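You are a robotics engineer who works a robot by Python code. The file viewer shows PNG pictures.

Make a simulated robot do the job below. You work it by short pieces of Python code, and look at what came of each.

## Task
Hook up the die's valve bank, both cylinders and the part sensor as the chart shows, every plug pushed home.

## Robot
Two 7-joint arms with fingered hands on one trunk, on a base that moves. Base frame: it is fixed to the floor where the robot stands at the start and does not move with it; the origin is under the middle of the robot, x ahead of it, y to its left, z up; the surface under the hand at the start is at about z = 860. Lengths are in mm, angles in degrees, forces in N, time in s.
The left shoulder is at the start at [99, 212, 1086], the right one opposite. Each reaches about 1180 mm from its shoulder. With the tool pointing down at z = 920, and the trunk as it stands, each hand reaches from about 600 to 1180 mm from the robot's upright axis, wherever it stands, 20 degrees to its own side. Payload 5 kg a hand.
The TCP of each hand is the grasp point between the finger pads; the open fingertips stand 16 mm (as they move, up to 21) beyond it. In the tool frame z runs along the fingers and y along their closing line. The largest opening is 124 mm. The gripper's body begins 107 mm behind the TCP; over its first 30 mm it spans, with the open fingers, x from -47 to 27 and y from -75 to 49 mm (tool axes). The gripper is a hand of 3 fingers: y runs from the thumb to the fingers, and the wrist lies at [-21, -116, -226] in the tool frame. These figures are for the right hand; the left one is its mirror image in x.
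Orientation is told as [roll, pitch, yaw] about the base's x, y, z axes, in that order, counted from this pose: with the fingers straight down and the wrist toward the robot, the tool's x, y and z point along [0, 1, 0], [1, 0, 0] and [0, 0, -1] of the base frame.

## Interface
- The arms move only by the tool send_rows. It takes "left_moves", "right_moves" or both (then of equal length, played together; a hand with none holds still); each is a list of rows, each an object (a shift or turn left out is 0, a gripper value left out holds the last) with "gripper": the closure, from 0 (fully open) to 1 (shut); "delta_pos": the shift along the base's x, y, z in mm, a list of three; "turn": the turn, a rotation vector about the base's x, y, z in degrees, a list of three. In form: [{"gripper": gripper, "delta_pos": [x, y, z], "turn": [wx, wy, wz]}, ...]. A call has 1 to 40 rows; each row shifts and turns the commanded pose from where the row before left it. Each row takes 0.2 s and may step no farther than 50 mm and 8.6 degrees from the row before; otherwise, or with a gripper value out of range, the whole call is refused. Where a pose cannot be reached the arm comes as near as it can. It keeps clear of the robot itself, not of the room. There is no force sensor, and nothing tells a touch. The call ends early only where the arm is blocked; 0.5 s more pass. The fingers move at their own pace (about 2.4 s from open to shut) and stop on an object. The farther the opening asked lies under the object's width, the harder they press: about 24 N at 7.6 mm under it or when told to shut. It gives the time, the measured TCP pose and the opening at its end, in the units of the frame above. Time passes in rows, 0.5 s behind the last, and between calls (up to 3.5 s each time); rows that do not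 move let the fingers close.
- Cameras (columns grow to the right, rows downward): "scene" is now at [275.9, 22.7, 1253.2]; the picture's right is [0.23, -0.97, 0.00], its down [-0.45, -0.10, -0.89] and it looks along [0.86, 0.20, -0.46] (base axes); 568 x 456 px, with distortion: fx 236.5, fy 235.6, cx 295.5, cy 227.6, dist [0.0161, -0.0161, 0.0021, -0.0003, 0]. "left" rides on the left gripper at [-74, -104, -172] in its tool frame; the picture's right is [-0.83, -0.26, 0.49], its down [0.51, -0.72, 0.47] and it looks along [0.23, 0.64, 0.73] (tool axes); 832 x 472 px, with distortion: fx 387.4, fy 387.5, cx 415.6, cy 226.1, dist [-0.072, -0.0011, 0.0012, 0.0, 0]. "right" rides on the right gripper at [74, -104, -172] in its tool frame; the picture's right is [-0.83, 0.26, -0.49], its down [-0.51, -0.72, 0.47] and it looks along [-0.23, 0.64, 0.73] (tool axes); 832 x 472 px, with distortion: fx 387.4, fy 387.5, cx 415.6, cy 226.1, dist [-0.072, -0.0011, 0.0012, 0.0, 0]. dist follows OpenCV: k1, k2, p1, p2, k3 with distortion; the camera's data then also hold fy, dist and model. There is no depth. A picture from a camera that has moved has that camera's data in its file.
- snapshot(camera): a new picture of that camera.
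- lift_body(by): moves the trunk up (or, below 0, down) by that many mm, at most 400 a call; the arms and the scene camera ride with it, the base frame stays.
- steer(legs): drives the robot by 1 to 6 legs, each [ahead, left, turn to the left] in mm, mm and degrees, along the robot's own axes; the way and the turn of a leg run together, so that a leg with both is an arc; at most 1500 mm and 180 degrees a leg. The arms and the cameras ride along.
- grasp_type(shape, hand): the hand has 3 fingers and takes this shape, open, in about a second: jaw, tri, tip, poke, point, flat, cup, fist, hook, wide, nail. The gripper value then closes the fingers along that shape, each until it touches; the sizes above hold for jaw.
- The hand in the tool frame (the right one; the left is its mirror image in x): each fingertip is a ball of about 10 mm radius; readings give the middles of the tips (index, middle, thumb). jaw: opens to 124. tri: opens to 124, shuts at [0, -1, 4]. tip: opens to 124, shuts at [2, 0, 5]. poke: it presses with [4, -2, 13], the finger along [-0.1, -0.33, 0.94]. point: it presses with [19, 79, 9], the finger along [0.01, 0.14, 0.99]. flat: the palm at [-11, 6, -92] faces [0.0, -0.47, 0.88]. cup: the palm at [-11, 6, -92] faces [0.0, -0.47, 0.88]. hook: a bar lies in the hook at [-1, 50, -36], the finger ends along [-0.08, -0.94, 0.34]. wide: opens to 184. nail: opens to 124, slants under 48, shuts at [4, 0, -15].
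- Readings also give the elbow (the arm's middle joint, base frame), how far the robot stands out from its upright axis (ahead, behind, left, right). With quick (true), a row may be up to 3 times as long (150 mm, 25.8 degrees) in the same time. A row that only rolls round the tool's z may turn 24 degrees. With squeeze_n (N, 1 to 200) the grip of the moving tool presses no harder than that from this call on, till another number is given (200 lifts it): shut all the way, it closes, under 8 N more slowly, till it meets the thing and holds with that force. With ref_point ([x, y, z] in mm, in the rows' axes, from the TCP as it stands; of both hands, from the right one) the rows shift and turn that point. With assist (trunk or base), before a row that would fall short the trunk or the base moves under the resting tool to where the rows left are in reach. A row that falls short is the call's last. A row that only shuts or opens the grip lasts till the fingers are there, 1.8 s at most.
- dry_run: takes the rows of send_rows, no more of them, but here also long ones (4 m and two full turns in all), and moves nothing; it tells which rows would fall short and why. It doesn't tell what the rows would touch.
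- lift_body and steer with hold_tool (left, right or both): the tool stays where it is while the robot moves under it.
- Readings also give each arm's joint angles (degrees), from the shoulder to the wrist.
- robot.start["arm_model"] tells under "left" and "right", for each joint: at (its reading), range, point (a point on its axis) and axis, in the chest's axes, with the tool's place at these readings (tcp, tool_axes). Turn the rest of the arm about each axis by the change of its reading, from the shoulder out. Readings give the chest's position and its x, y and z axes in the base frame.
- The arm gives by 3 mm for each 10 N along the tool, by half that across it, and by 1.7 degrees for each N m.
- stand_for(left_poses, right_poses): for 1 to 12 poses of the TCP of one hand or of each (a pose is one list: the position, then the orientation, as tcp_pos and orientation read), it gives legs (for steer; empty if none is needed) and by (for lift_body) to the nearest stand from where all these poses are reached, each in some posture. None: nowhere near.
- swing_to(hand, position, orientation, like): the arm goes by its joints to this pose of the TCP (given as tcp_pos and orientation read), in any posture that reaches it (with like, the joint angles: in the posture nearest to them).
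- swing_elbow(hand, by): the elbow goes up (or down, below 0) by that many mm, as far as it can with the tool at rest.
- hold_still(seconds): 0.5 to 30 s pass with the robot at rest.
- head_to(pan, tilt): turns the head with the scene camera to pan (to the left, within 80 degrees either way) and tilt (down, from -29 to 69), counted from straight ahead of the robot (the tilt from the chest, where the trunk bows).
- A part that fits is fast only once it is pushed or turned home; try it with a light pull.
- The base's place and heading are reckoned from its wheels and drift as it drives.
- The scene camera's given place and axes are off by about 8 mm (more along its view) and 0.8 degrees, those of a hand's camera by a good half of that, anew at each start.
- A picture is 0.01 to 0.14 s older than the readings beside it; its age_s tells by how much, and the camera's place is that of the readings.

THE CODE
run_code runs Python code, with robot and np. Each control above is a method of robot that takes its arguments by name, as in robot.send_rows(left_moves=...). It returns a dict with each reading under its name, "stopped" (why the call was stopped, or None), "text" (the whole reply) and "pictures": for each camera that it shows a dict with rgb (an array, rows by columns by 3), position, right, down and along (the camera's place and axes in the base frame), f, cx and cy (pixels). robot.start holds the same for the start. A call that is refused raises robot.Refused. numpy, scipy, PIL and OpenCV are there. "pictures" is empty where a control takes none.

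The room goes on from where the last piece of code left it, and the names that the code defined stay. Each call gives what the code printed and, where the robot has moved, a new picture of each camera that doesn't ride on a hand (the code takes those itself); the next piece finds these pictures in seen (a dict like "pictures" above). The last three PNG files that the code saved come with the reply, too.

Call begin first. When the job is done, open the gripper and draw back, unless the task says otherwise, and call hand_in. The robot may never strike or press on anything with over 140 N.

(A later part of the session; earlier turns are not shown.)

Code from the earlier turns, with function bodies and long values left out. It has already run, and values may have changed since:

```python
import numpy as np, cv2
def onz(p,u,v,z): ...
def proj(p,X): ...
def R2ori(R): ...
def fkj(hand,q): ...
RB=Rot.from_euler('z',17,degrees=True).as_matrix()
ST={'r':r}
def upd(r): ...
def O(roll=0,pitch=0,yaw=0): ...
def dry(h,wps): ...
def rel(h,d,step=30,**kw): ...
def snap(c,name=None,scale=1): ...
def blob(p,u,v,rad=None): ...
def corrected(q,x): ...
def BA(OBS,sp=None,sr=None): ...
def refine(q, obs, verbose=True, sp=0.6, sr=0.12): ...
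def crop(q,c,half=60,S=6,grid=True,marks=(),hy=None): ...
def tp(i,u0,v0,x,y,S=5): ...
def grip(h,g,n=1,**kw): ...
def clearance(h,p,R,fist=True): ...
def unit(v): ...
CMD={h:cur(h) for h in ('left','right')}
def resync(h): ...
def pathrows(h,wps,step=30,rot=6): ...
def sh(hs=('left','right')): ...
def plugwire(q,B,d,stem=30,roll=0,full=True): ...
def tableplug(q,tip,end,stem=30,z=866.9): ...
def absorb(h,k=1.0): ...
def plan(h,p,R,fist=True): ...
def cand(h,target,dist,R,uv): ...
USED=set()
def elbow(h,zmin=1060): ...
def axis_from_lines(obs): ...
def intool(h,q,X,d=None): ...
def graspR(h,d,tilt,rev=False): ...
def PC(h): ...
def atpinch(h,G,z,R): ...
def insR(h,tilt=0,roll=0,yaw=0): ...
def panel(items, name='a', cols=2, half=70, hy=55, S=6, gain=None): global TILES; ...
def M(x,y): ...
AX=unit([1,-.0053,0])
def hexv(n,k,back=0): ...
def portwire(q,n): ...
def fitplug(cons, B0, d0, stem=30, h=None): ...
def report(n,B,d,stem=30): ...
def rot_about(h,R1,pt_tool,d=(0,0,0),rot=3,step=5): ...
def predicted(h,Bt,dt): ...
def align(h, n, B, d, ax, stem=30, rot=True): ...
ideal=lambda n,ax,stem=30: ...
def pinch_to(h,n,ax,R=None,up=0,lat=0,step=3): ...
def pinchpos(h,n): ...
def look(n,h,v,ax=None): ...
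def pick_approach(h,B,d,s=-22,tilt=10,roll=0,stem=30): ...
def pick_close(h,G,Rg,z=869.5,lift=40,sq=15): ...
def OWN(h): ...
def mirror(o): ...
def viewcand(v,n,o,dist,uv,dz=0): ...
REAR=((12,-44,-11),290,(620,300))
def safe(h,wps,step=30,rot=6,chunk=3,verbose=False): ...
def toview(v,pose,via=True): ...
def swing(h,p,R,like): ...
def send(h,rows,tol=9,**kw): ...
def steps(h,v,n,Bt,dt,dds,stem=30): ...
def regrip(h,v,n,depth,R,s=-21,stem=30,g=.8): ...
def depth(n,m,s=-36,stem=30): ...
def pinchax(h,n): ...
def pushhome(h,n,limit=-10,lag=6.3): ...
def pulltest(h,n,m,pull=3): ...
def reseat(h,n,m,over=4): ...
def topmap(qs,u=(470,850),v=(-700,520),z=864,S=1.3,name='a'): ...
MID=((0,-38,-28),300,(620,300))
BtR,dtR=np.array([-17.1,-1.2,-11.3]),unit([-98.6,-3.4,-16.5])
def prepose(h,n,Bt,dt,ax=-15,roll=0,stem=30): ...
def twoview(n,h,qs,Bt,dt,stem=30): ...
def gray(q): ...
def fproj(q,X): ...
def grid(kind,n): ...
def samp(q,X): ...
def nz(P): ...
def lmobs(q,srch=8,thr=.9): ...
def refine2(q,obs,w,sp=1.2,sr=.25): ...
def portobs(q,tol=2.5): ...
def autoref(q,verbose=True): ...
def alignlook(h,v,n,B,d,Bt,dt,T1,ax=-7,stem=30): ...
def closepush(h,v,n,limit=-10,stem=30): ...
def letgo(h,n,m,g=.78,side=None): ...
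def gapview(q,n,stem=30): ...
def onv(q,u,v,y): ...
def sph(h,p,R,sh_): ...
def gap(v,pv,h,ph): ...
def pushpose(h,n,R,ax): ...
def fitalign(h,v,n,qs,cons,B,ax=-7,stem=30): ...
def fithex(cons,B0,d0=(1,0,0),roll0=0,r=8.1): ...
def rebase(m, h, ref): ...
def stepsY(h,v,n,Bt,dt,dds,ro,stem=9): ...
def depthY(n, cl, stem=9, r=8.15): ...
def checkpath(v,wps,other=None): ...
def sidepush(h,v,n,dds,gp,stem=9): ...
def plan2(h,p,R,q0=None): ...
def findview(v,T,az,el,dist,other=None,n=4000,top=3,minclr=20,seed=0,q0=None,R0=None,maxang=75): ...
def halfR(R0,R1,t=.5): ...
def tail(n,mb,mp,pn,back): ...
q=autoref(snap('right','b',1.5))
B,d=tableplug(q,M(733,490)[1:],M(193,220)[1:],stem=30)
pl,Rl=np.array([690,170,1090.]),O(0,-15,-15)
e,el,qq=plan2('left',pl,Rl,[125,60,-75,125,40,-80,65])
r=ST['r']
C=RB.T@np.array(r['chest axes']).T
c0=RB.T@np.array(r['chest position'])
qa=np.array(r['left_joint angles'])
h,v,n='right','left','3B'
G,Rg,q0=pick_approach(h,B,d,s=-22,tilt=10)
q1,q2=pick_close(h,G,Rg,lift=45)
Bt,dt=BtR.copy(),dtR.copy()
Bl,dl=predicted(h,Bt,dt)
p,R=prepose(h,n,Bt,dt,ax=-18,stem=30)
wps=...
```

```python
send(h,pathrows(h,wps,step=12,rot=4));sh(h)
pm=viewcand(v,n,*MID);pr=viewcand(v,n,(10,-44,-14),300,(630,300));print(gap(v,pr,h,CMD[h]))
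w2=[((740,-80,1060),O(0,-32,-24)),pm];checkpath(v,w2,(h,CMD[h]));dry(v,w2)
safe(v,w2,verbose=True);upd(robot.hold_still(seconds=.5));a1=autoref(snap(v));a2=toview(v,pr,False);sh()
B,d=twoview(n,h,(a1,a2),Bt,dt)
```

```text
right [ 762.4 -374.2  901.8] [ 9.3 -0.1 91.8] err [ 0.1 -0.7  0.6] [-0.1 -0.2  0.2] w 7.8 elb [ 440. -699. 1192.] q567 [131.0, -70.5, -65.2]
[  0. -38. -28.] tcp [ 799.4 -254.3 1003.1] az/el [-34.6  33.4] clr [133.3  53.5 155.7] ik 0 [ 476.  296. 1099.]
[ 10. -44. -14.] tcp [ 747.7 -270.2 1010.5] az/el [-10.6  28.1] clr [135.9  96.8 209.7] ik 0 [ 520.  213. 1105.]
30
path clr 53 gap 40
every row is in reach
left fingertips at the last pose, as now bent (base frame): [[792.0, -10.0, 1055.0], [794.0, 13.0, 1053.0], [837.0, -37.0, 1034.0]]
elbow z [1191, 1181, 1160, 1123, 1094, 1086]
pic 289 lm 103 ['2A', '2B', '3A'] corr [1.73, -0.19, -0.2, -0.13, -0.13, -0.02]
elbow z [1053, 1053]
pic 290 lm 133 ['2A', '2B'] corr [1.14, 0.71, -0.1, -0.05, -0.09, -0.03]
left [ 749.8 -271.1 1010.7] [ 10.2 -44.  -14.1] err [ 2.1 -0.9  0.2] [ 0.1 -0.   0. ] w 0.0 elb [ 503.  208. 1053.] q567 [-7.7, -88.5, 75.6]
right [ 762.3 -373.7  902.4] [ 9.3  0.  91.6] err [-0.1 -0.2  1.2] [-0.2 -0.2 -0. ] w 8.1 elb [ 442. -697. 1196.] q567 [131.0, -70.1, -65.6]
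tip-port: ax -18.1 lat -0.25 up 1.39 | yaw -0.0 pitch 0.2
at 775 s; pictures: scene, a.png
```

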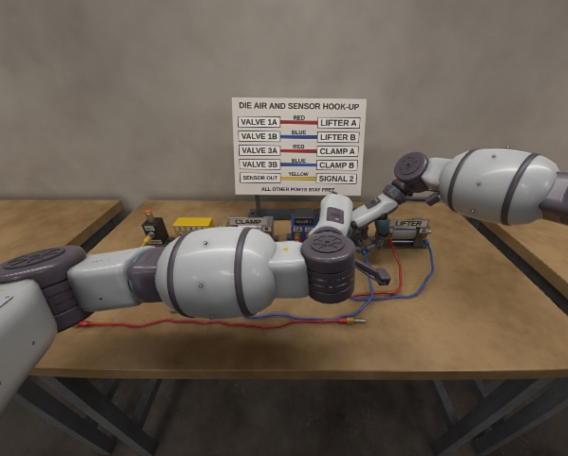

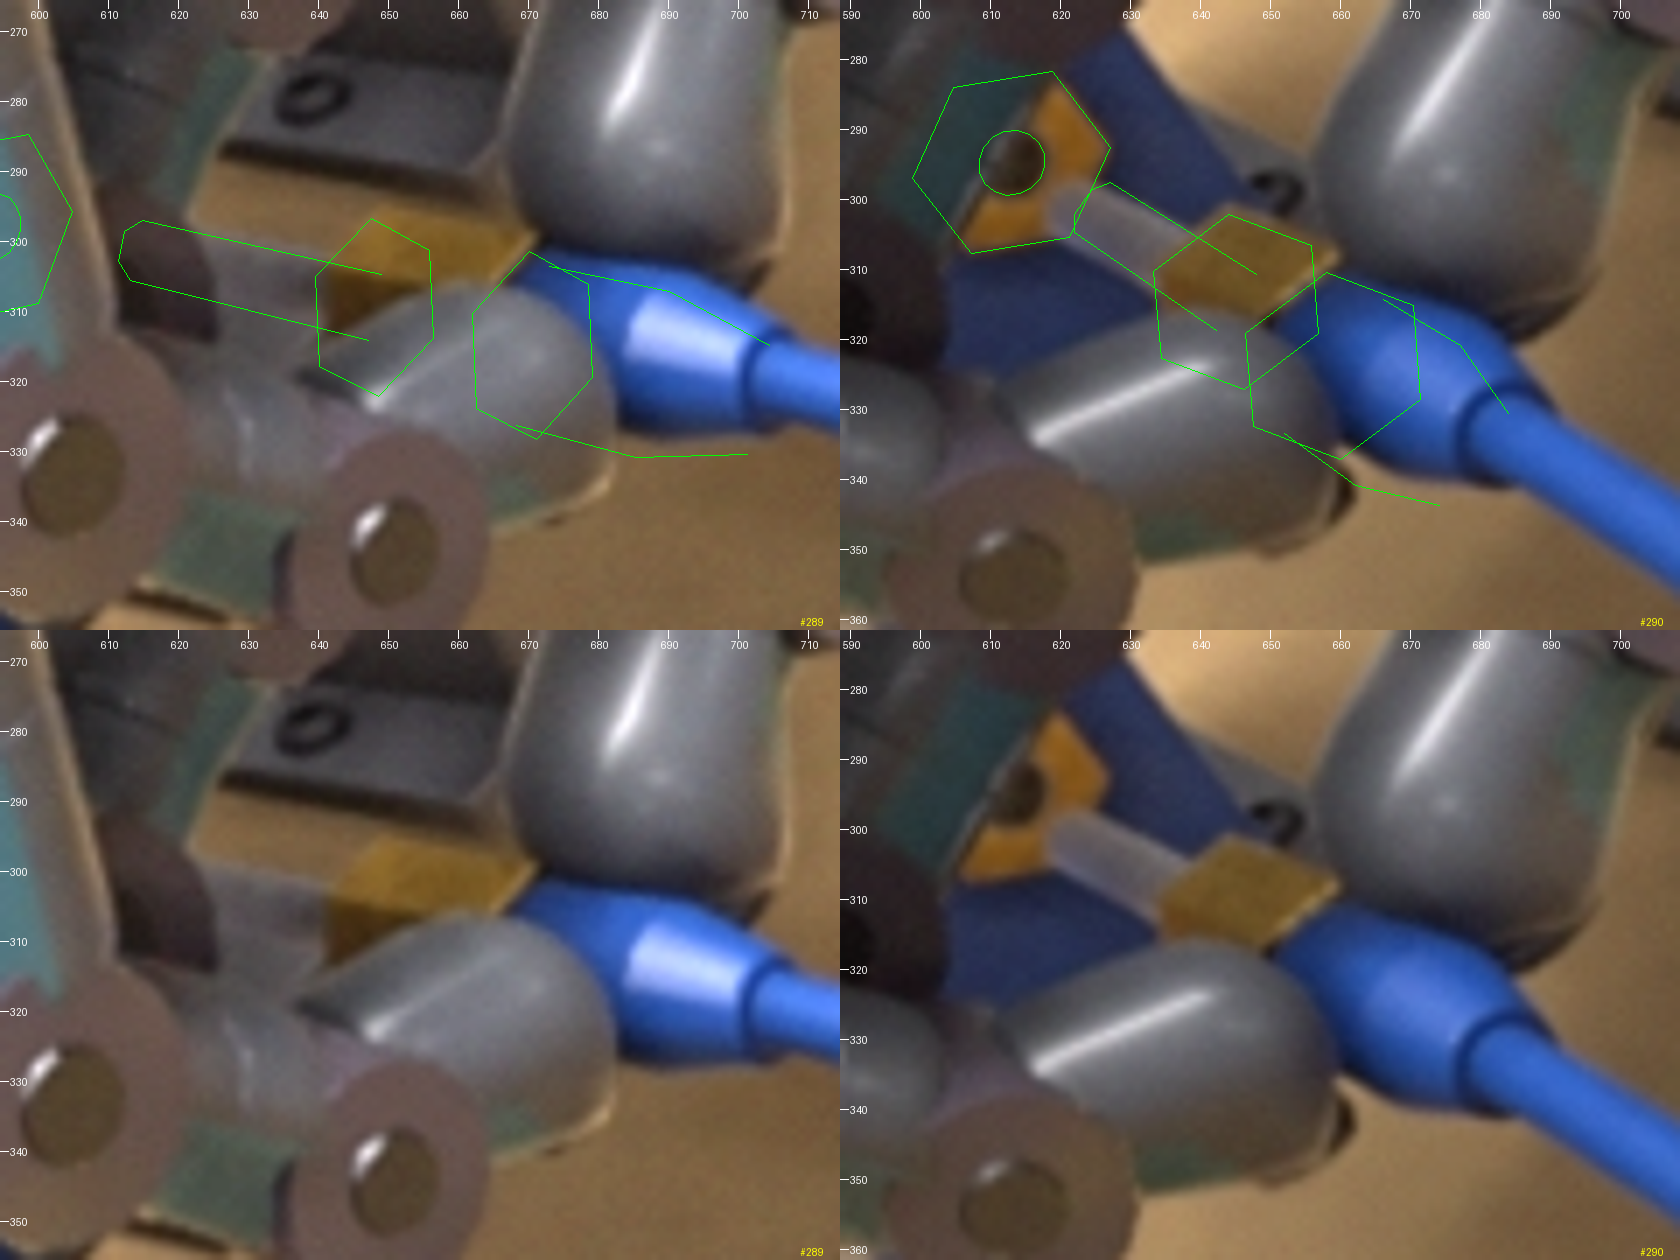

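```python
cons=[(27,M(1080,840)),(('v',0,120),M(1232,832)),(('v',0,60),M(1162,890)),(('v',-16,120),M(1340,885)),(('v',-16,60),M(1265,948)),(-36,M(1505,1055)),
      ('ax',M(270,900)),(('v',0,120),M(385,838)),(('v',0,60),M(330,898)),(('v',-16,120),M(538,866)),(-36,M(765,1005))]
def fitalign2(h,v,n,qs,cons,B,ax=-7,roll0=0):
    B1,d1,ro=fithex(cons,B,roll0=roll0);report(n,B1,d1);Bt,dt=intool(h,qs[-1],B1,d1);print(Bt,dt*100)
    T1=[(q,B1-5*d1,plugwire(q,B1,d1,30,ro)+portwire(q,n)) for q in qs]
    alignlook(h,v,n,B1,d1,Bt,dt,T1,ax,30);return Bt,dt,ro
Bt,dt,ro=fitalign2(h,v,n,(a1,a2),cons,B)
```

```text
res [-0.4, 0.1, 0.1, 0.0, 0.1, -0.0, -0.0, 0.1, -0.1, -0.0, 0.4, 0.2, 0.4, 0.1, -0.6, -0.1, -0.4, -0.2, 0.1, -0.4, 0.6] roll 0.4 r 8.00
tip-port: ax -18.1 lat 0.82 up 2.62 | yaw 3.6 pitch 1.3
[-17.   -2.1 -12. ] [-98.3   3.  -18.3]
right [ 774.6 -371.8  901.1] [10.8 -0.2 88.1] err [ 1.3 -0.6  1.5] [0.  0.  0.1] w 8.1 elb [ 446. -693. 1197.] q567 [131.4, -69.7, -63.0]
pic 291 lm 134 ['2A', '3B'] corr [1.07, 0.71, -0.21, -0.05, -0.1, -0.02]
tip-port: ax -5.6 lat -0.27 up 0.04 | yaw 0.1 pitch -0.2
at 776 s; pictures: scene, a.png
```

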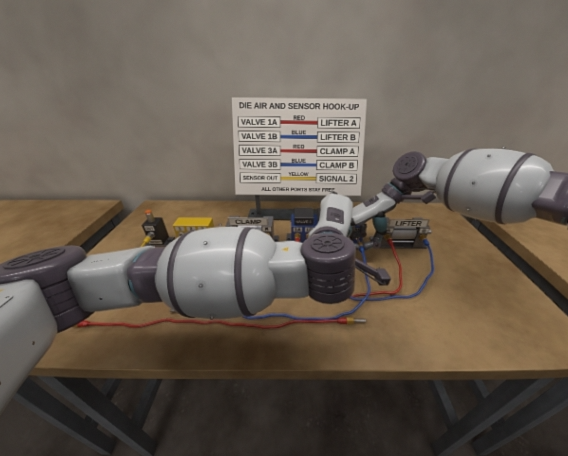

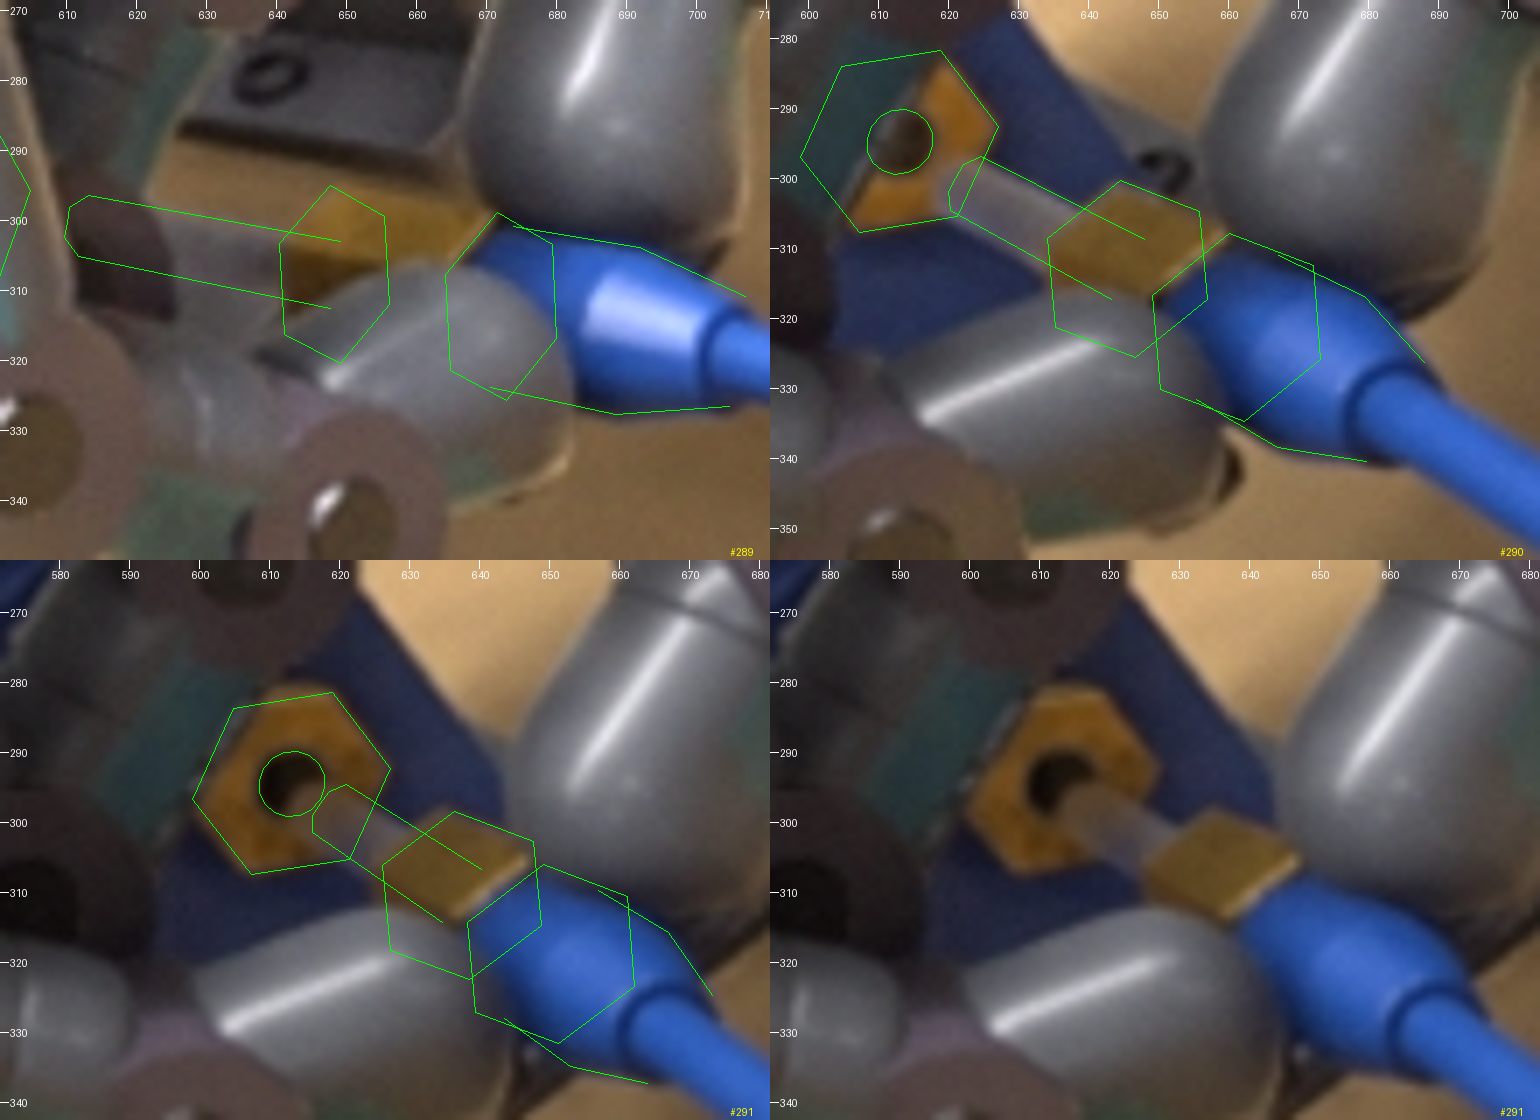

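```python
USED.add(n);steps(h,v,n,Bt,dt,(9,6,5));print(ST['r'][h+'_fingertips'])
```

```text
tip-port: ax 2.5 lat 0.95 up -0.69 | yaw 0.2 pitch -0.0
  err [0.4 0.5 0.6] w 8.1
tip-port: ax 8.7 lat -0.41 up 1.01 | yaw 0.2 pitch -0.0
  err [ 0.7 -0.8  2.3] w 8.2
tip-port: ax 14.4 lat 1.66 up -0.29 | yaw 0.2 pitch -0.0
  err [1.3 1.2 1. ] w 7.4
[[5.8, 12.5, -15.1], [-11.9, -2.8, -71.6], [2.8, -15.3, -16.4]]
at 780 s; pictures: scene, a.png
```

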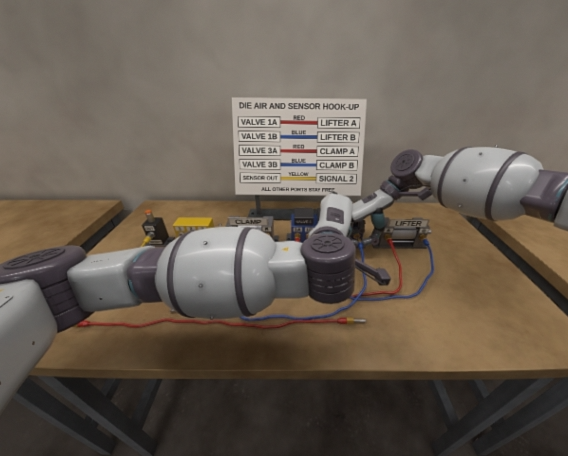

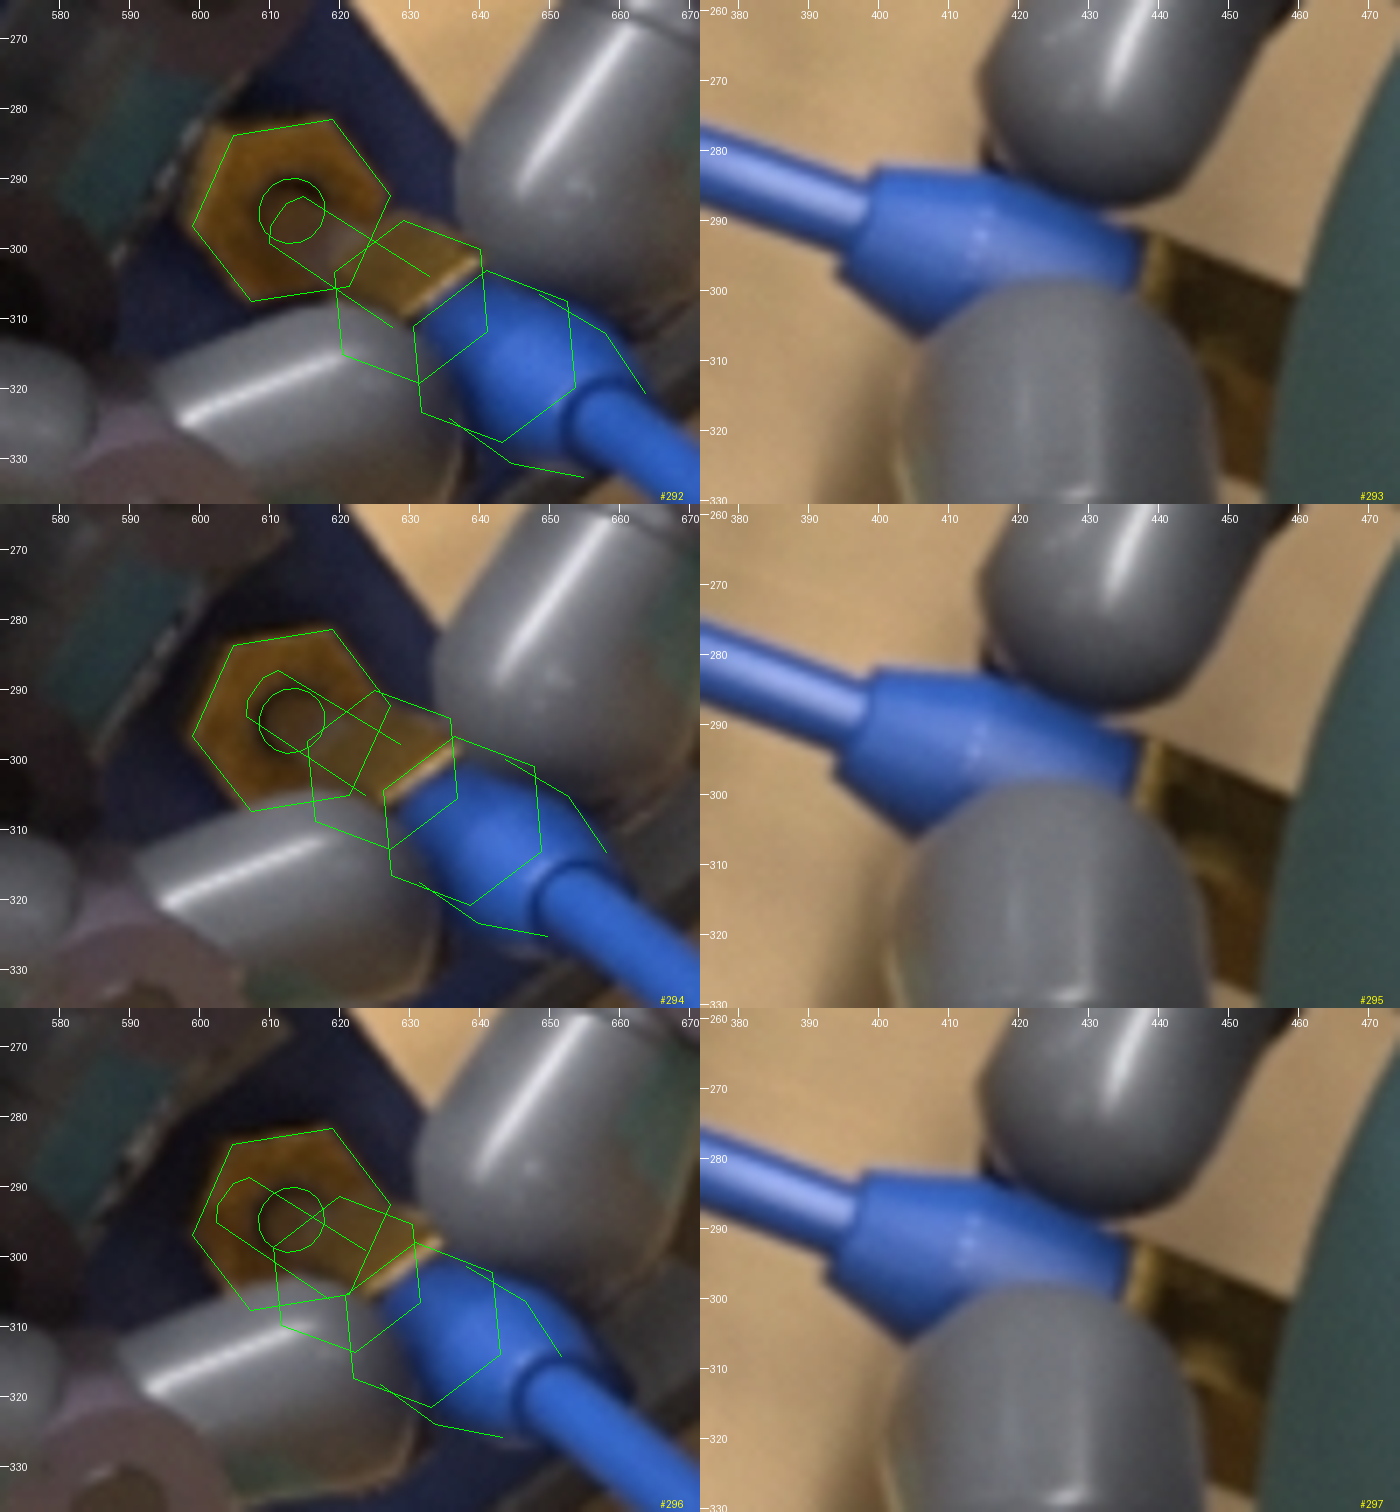

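```python
rel(h,AX*2.5,step=1.5);B,d=predicted(h,Bt,dt);report(n,B,d)
print('gap',gap(v,CMD[v],h,pushpose(h,n,insR(h,28),-36)))
L=regrip(h,v,n,15,insR(h,28),g=.8);panel(L)
```

```text
tip-port: ax 15.9 lat 0.37 up 1.70 | yaw 0.2 pitch 0.1
gap 40
pinch [-35.1  -0.2   1. ] cmd [-36.   0.  -0.] w 25.2
at 786 s; pictures: scene, a.png
```

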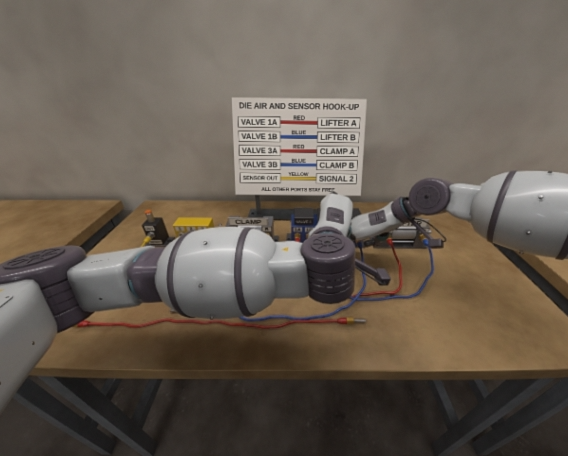

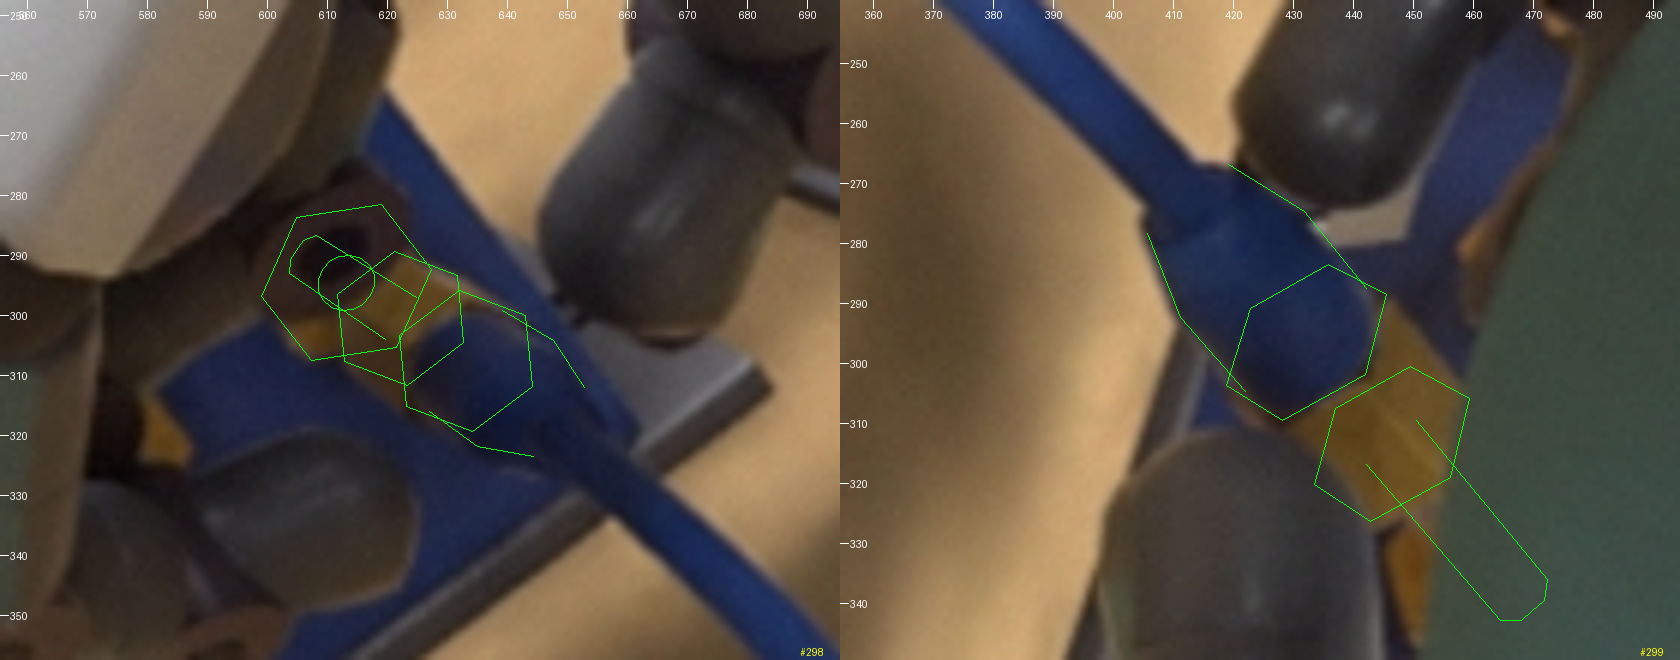

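```python
m=closepush(h,v,n)
```

```text
pinch [-34.7  -0.2   0.8] cmd [-36.   0.  -0.] w 9.3
[[5.8, 13.5, -15.1], [-12.0, -3.7, -69.3], [2.7, -16.6, -16.9]]
cmd,meas [(-36.0, -34.7), (-32.0, -32.3), (-28.0, -29.5), (-26.0, -27.6), (-24.0, -28.1), (-22.0, -22.4), (-20.0, -22.0), (-18.0, -20.7), (-16.0, -18.9), (-14.0, -16.5), (-12.0, -16.2), (-10.0, -14.7), (-8.0, -14.3)]
pull: meas -16.4 cmd -18.2
at 799 s; pictures: scene, a.png
```

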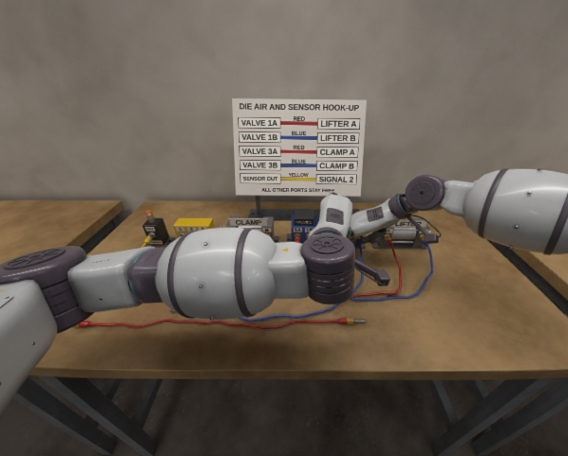

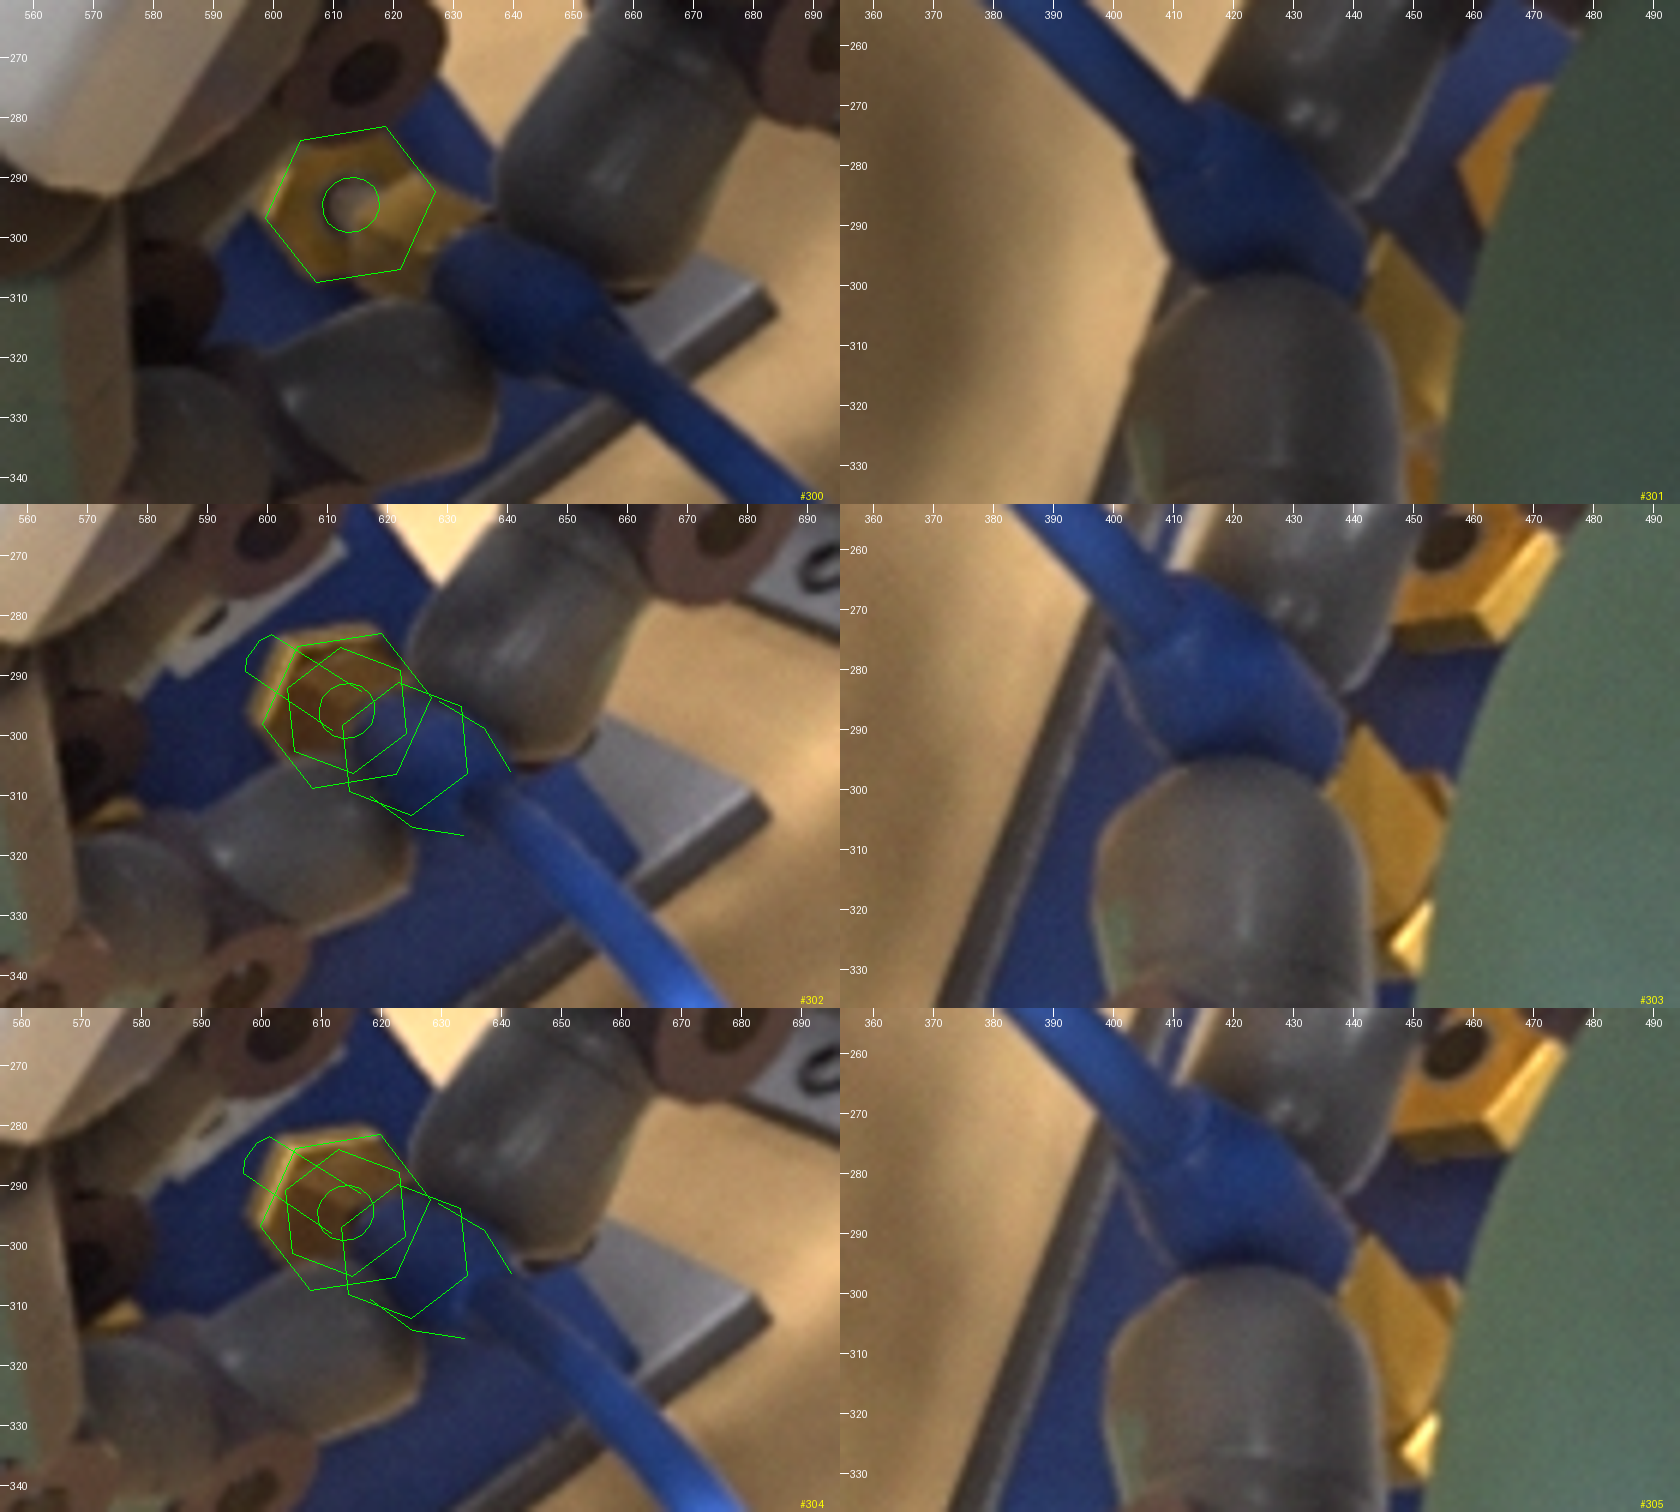

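```python
letgo(h,n,m,g=.78);rel(h,[-30,-70,30],step=20)
a=toview(v,viewcand(v,n,(-12,-22,-45),330,(620,300)),False)
panel(gapview(a,n),half=45,hy=30,S=9)
safe('left',[((780,-150,1050),O(-5,-15,-25)),((680,50,1020),O(0,0,0)),((625,160,960),O(0,0,0))],verbose=True)
upd(robot.grasp_type(shape='nail',hand='left'));grip('left',.8,2,squeeze_n=200)
upd(robot.grasp_type(shape='fist',hand='right'));sh()
q=autoref(snap('left','b',1.5));topmap([snap('scene'),q],name='c')
```

```text
seat: meas -14.4 cmd -10.0
[-12. -22. -45.] tcp [ 868.7 -249.4 1016.1] az/el [-69.8  46. ] clr [156.5  46.5  79.2] ik 0 [ 500.  270. 1213.]
elbow z [1088, 1132, 1173]
pic 306 lm 58 ['2A', '2B', '3A'] corr [1.76, 0.33, -0.68, -0.08, 0.06, -0.13]
elbow z [1209, 1225, 1229, 1230, 1211, 1199]
left [626.9 159.3 961.4] [ 0.1  0.2 -0.1] err [ 1.9 -0.7  1.4] [ 0.1  0.2 -0.1] w 25.9 elb [ 205.  504. 1200.] q567 [58.2, -66.4, 57.9]
right [ 760.2 -482.3 1011.3] [-28.    0.1  90.2] err [2.8 1.  2. ] [-0.1 -0.   0.2] w 0.1 elb [ 287. -814. 1224.] q567 [115.0, -49.5, -74.5]
pic 307 lm 49 ['CA', 'S1', 'S3'] corr [0.07, -0.57, -0.1, -0.06, -0.1, -0.04]
at 824 s; pictures: scene, a.png, b.png, c.png
```

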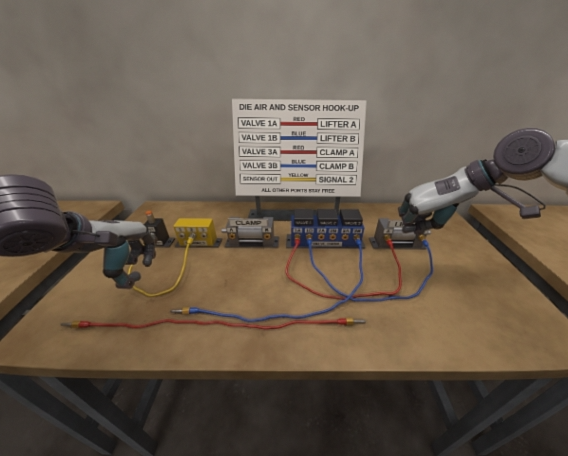

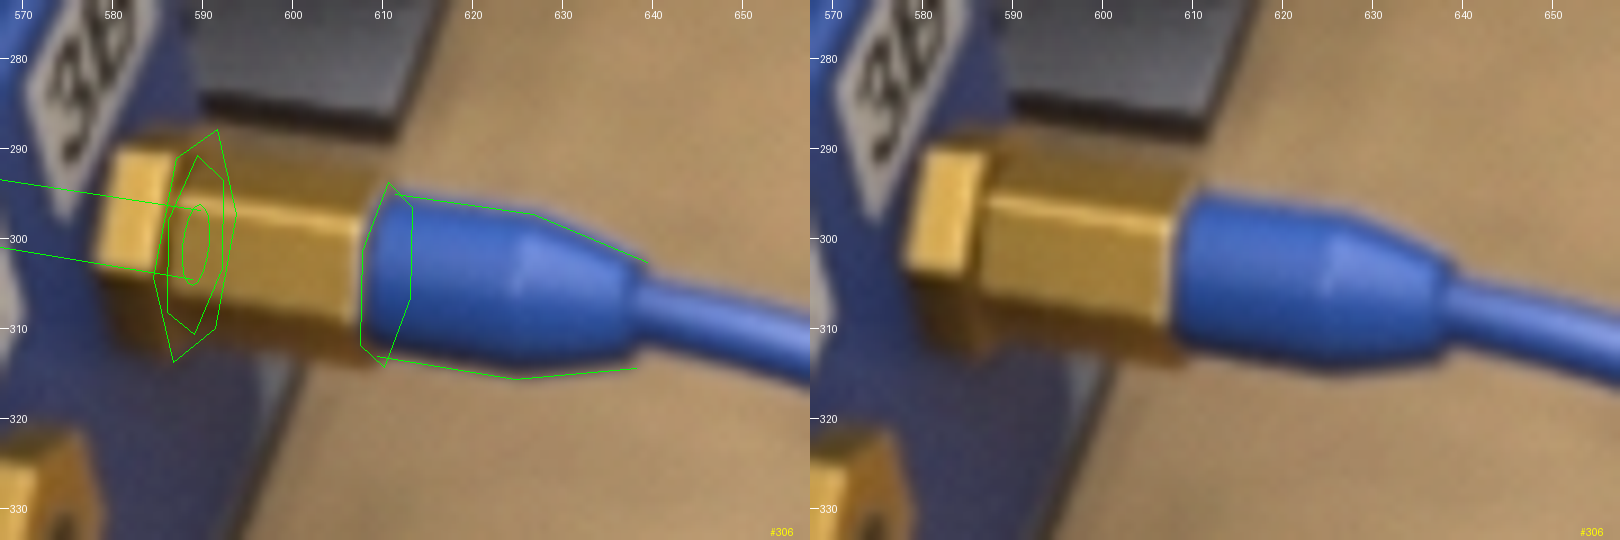

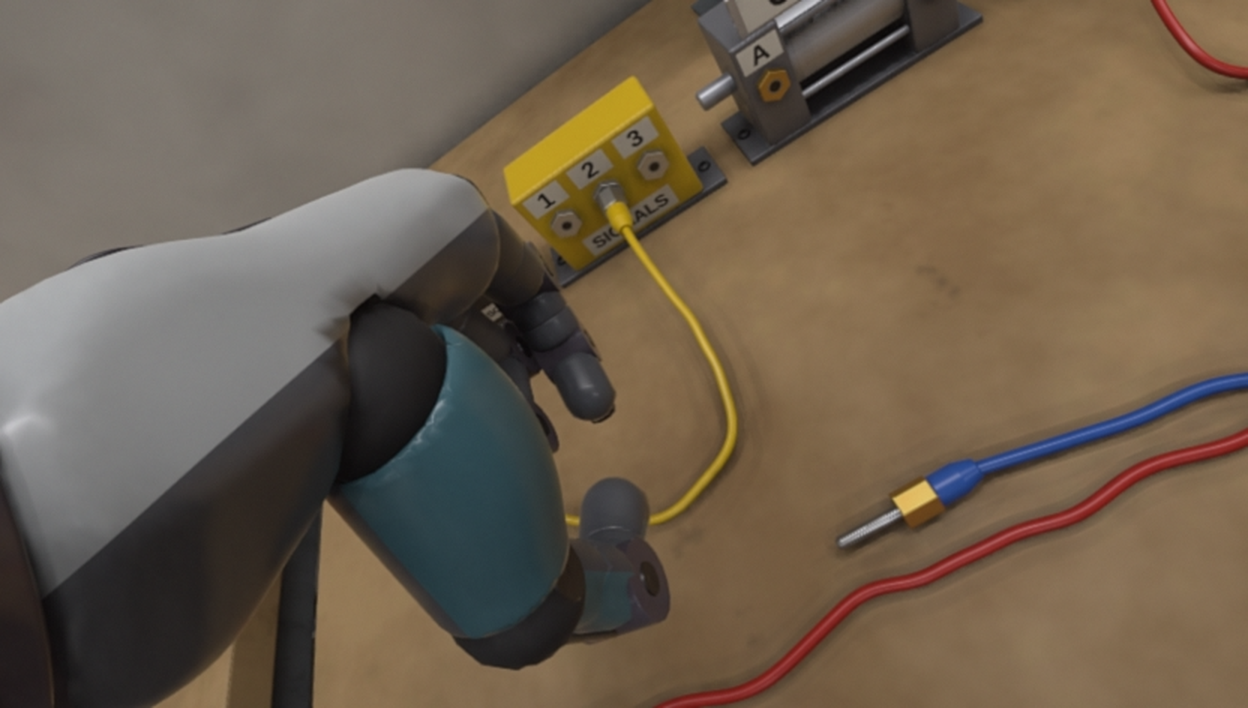

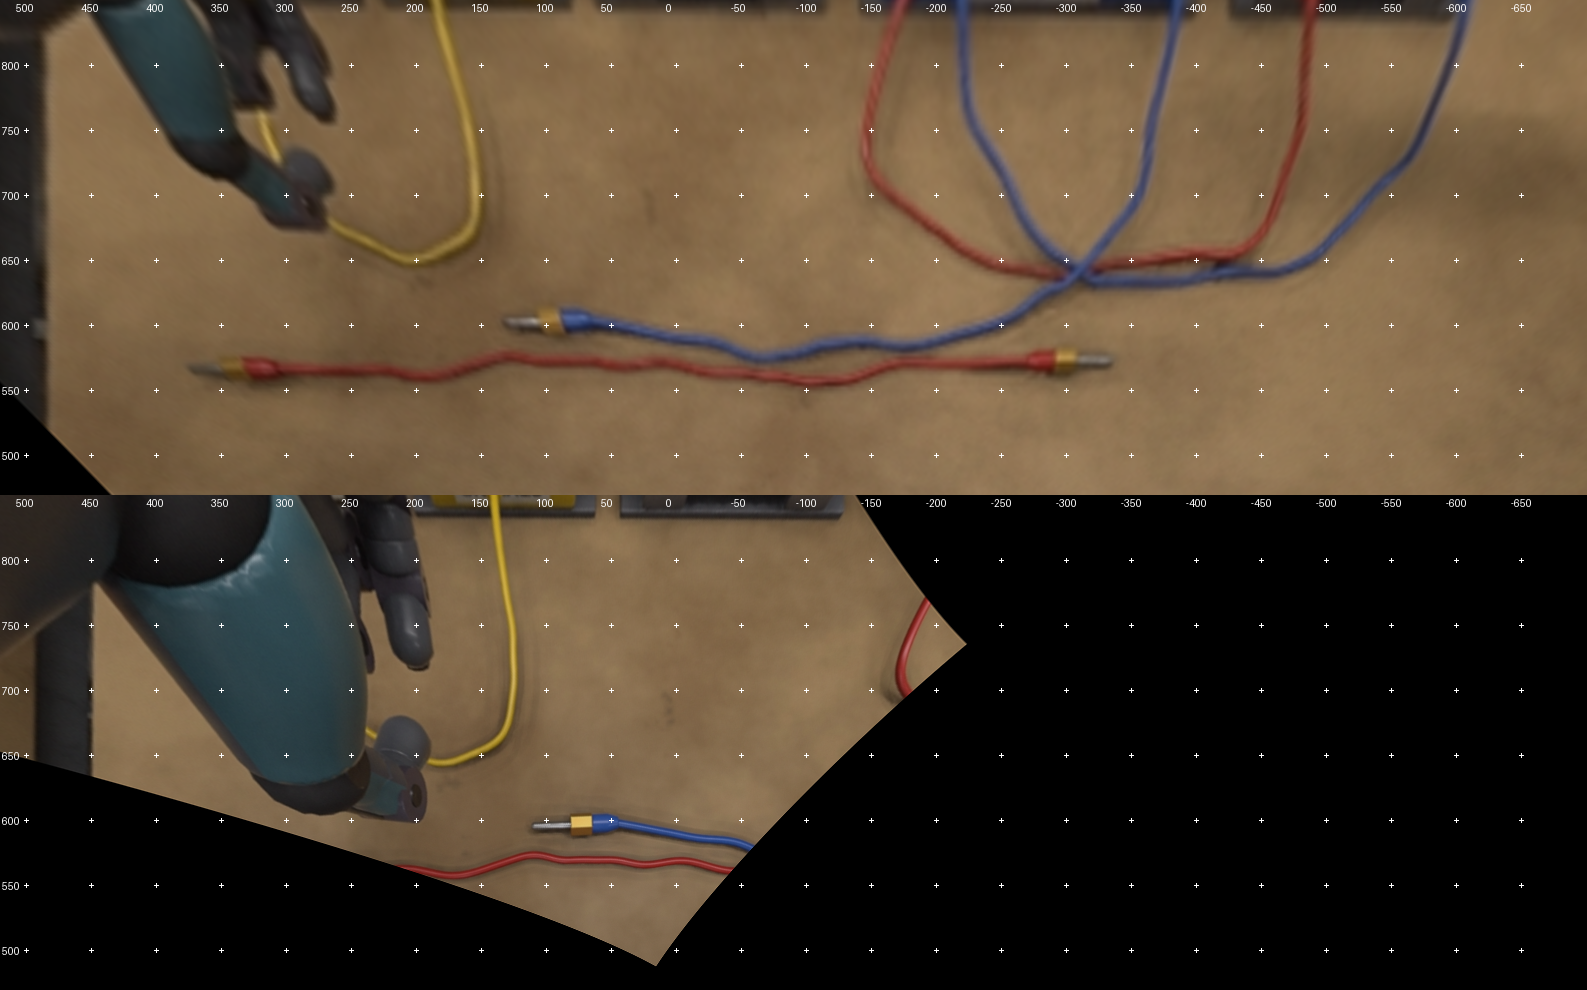

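```python
panel([(q,(597,75,867))],half=80,hy=55,cols=1)
```

```text
at 824 s; pictures: a.png
```

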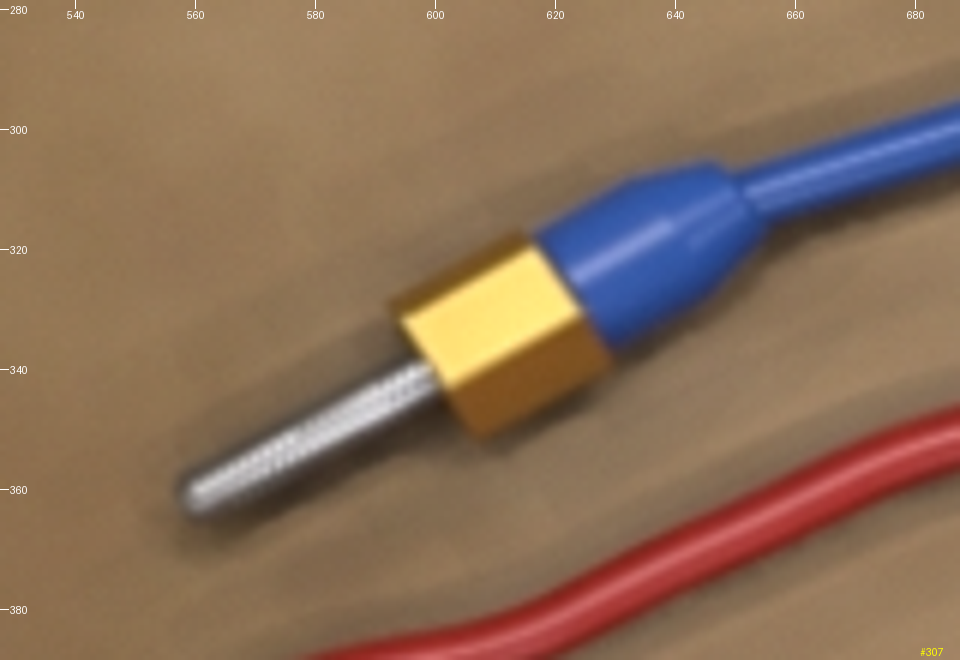

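```python
h,v,n='left','right','CB'
B,d=tableplug(q,M(180,505)[1:],M(745,198)[1:],stem=30)
print('red',onz(*M(760,530),863))
grip(h,.85,2)
G,Rg,q0=pick_approach(h,B+[1.2,0,0],d,s=-22,tilt=10)
panel([(q0,B-10*d,plugwire(q0,B,d,30)+[proj(q0,[G,G+[0,0,20]])])],half=110,hy=80,cols=1);print(ST['r'][h+'_fingertips'])
```

```text
B [596.   81.2 866.9] dir 92.0 len 66.1
red [569.3  61.9 863. ]
left [599.4  66.1 871.4] [10.1  0.1  2.2] err [0.7 0.4 0.3] [0.1 0.1 0.2] w 17.1 elb [ 323.  452. 1168.] q567 [39.3, -82.5, 77.5]
[[-4.6, 18.8, -14.4], [12.8, -3.4, -57.2], [-3.0, -20.0, -15.8]]
at 828 s; pictures: scene, a.png
```

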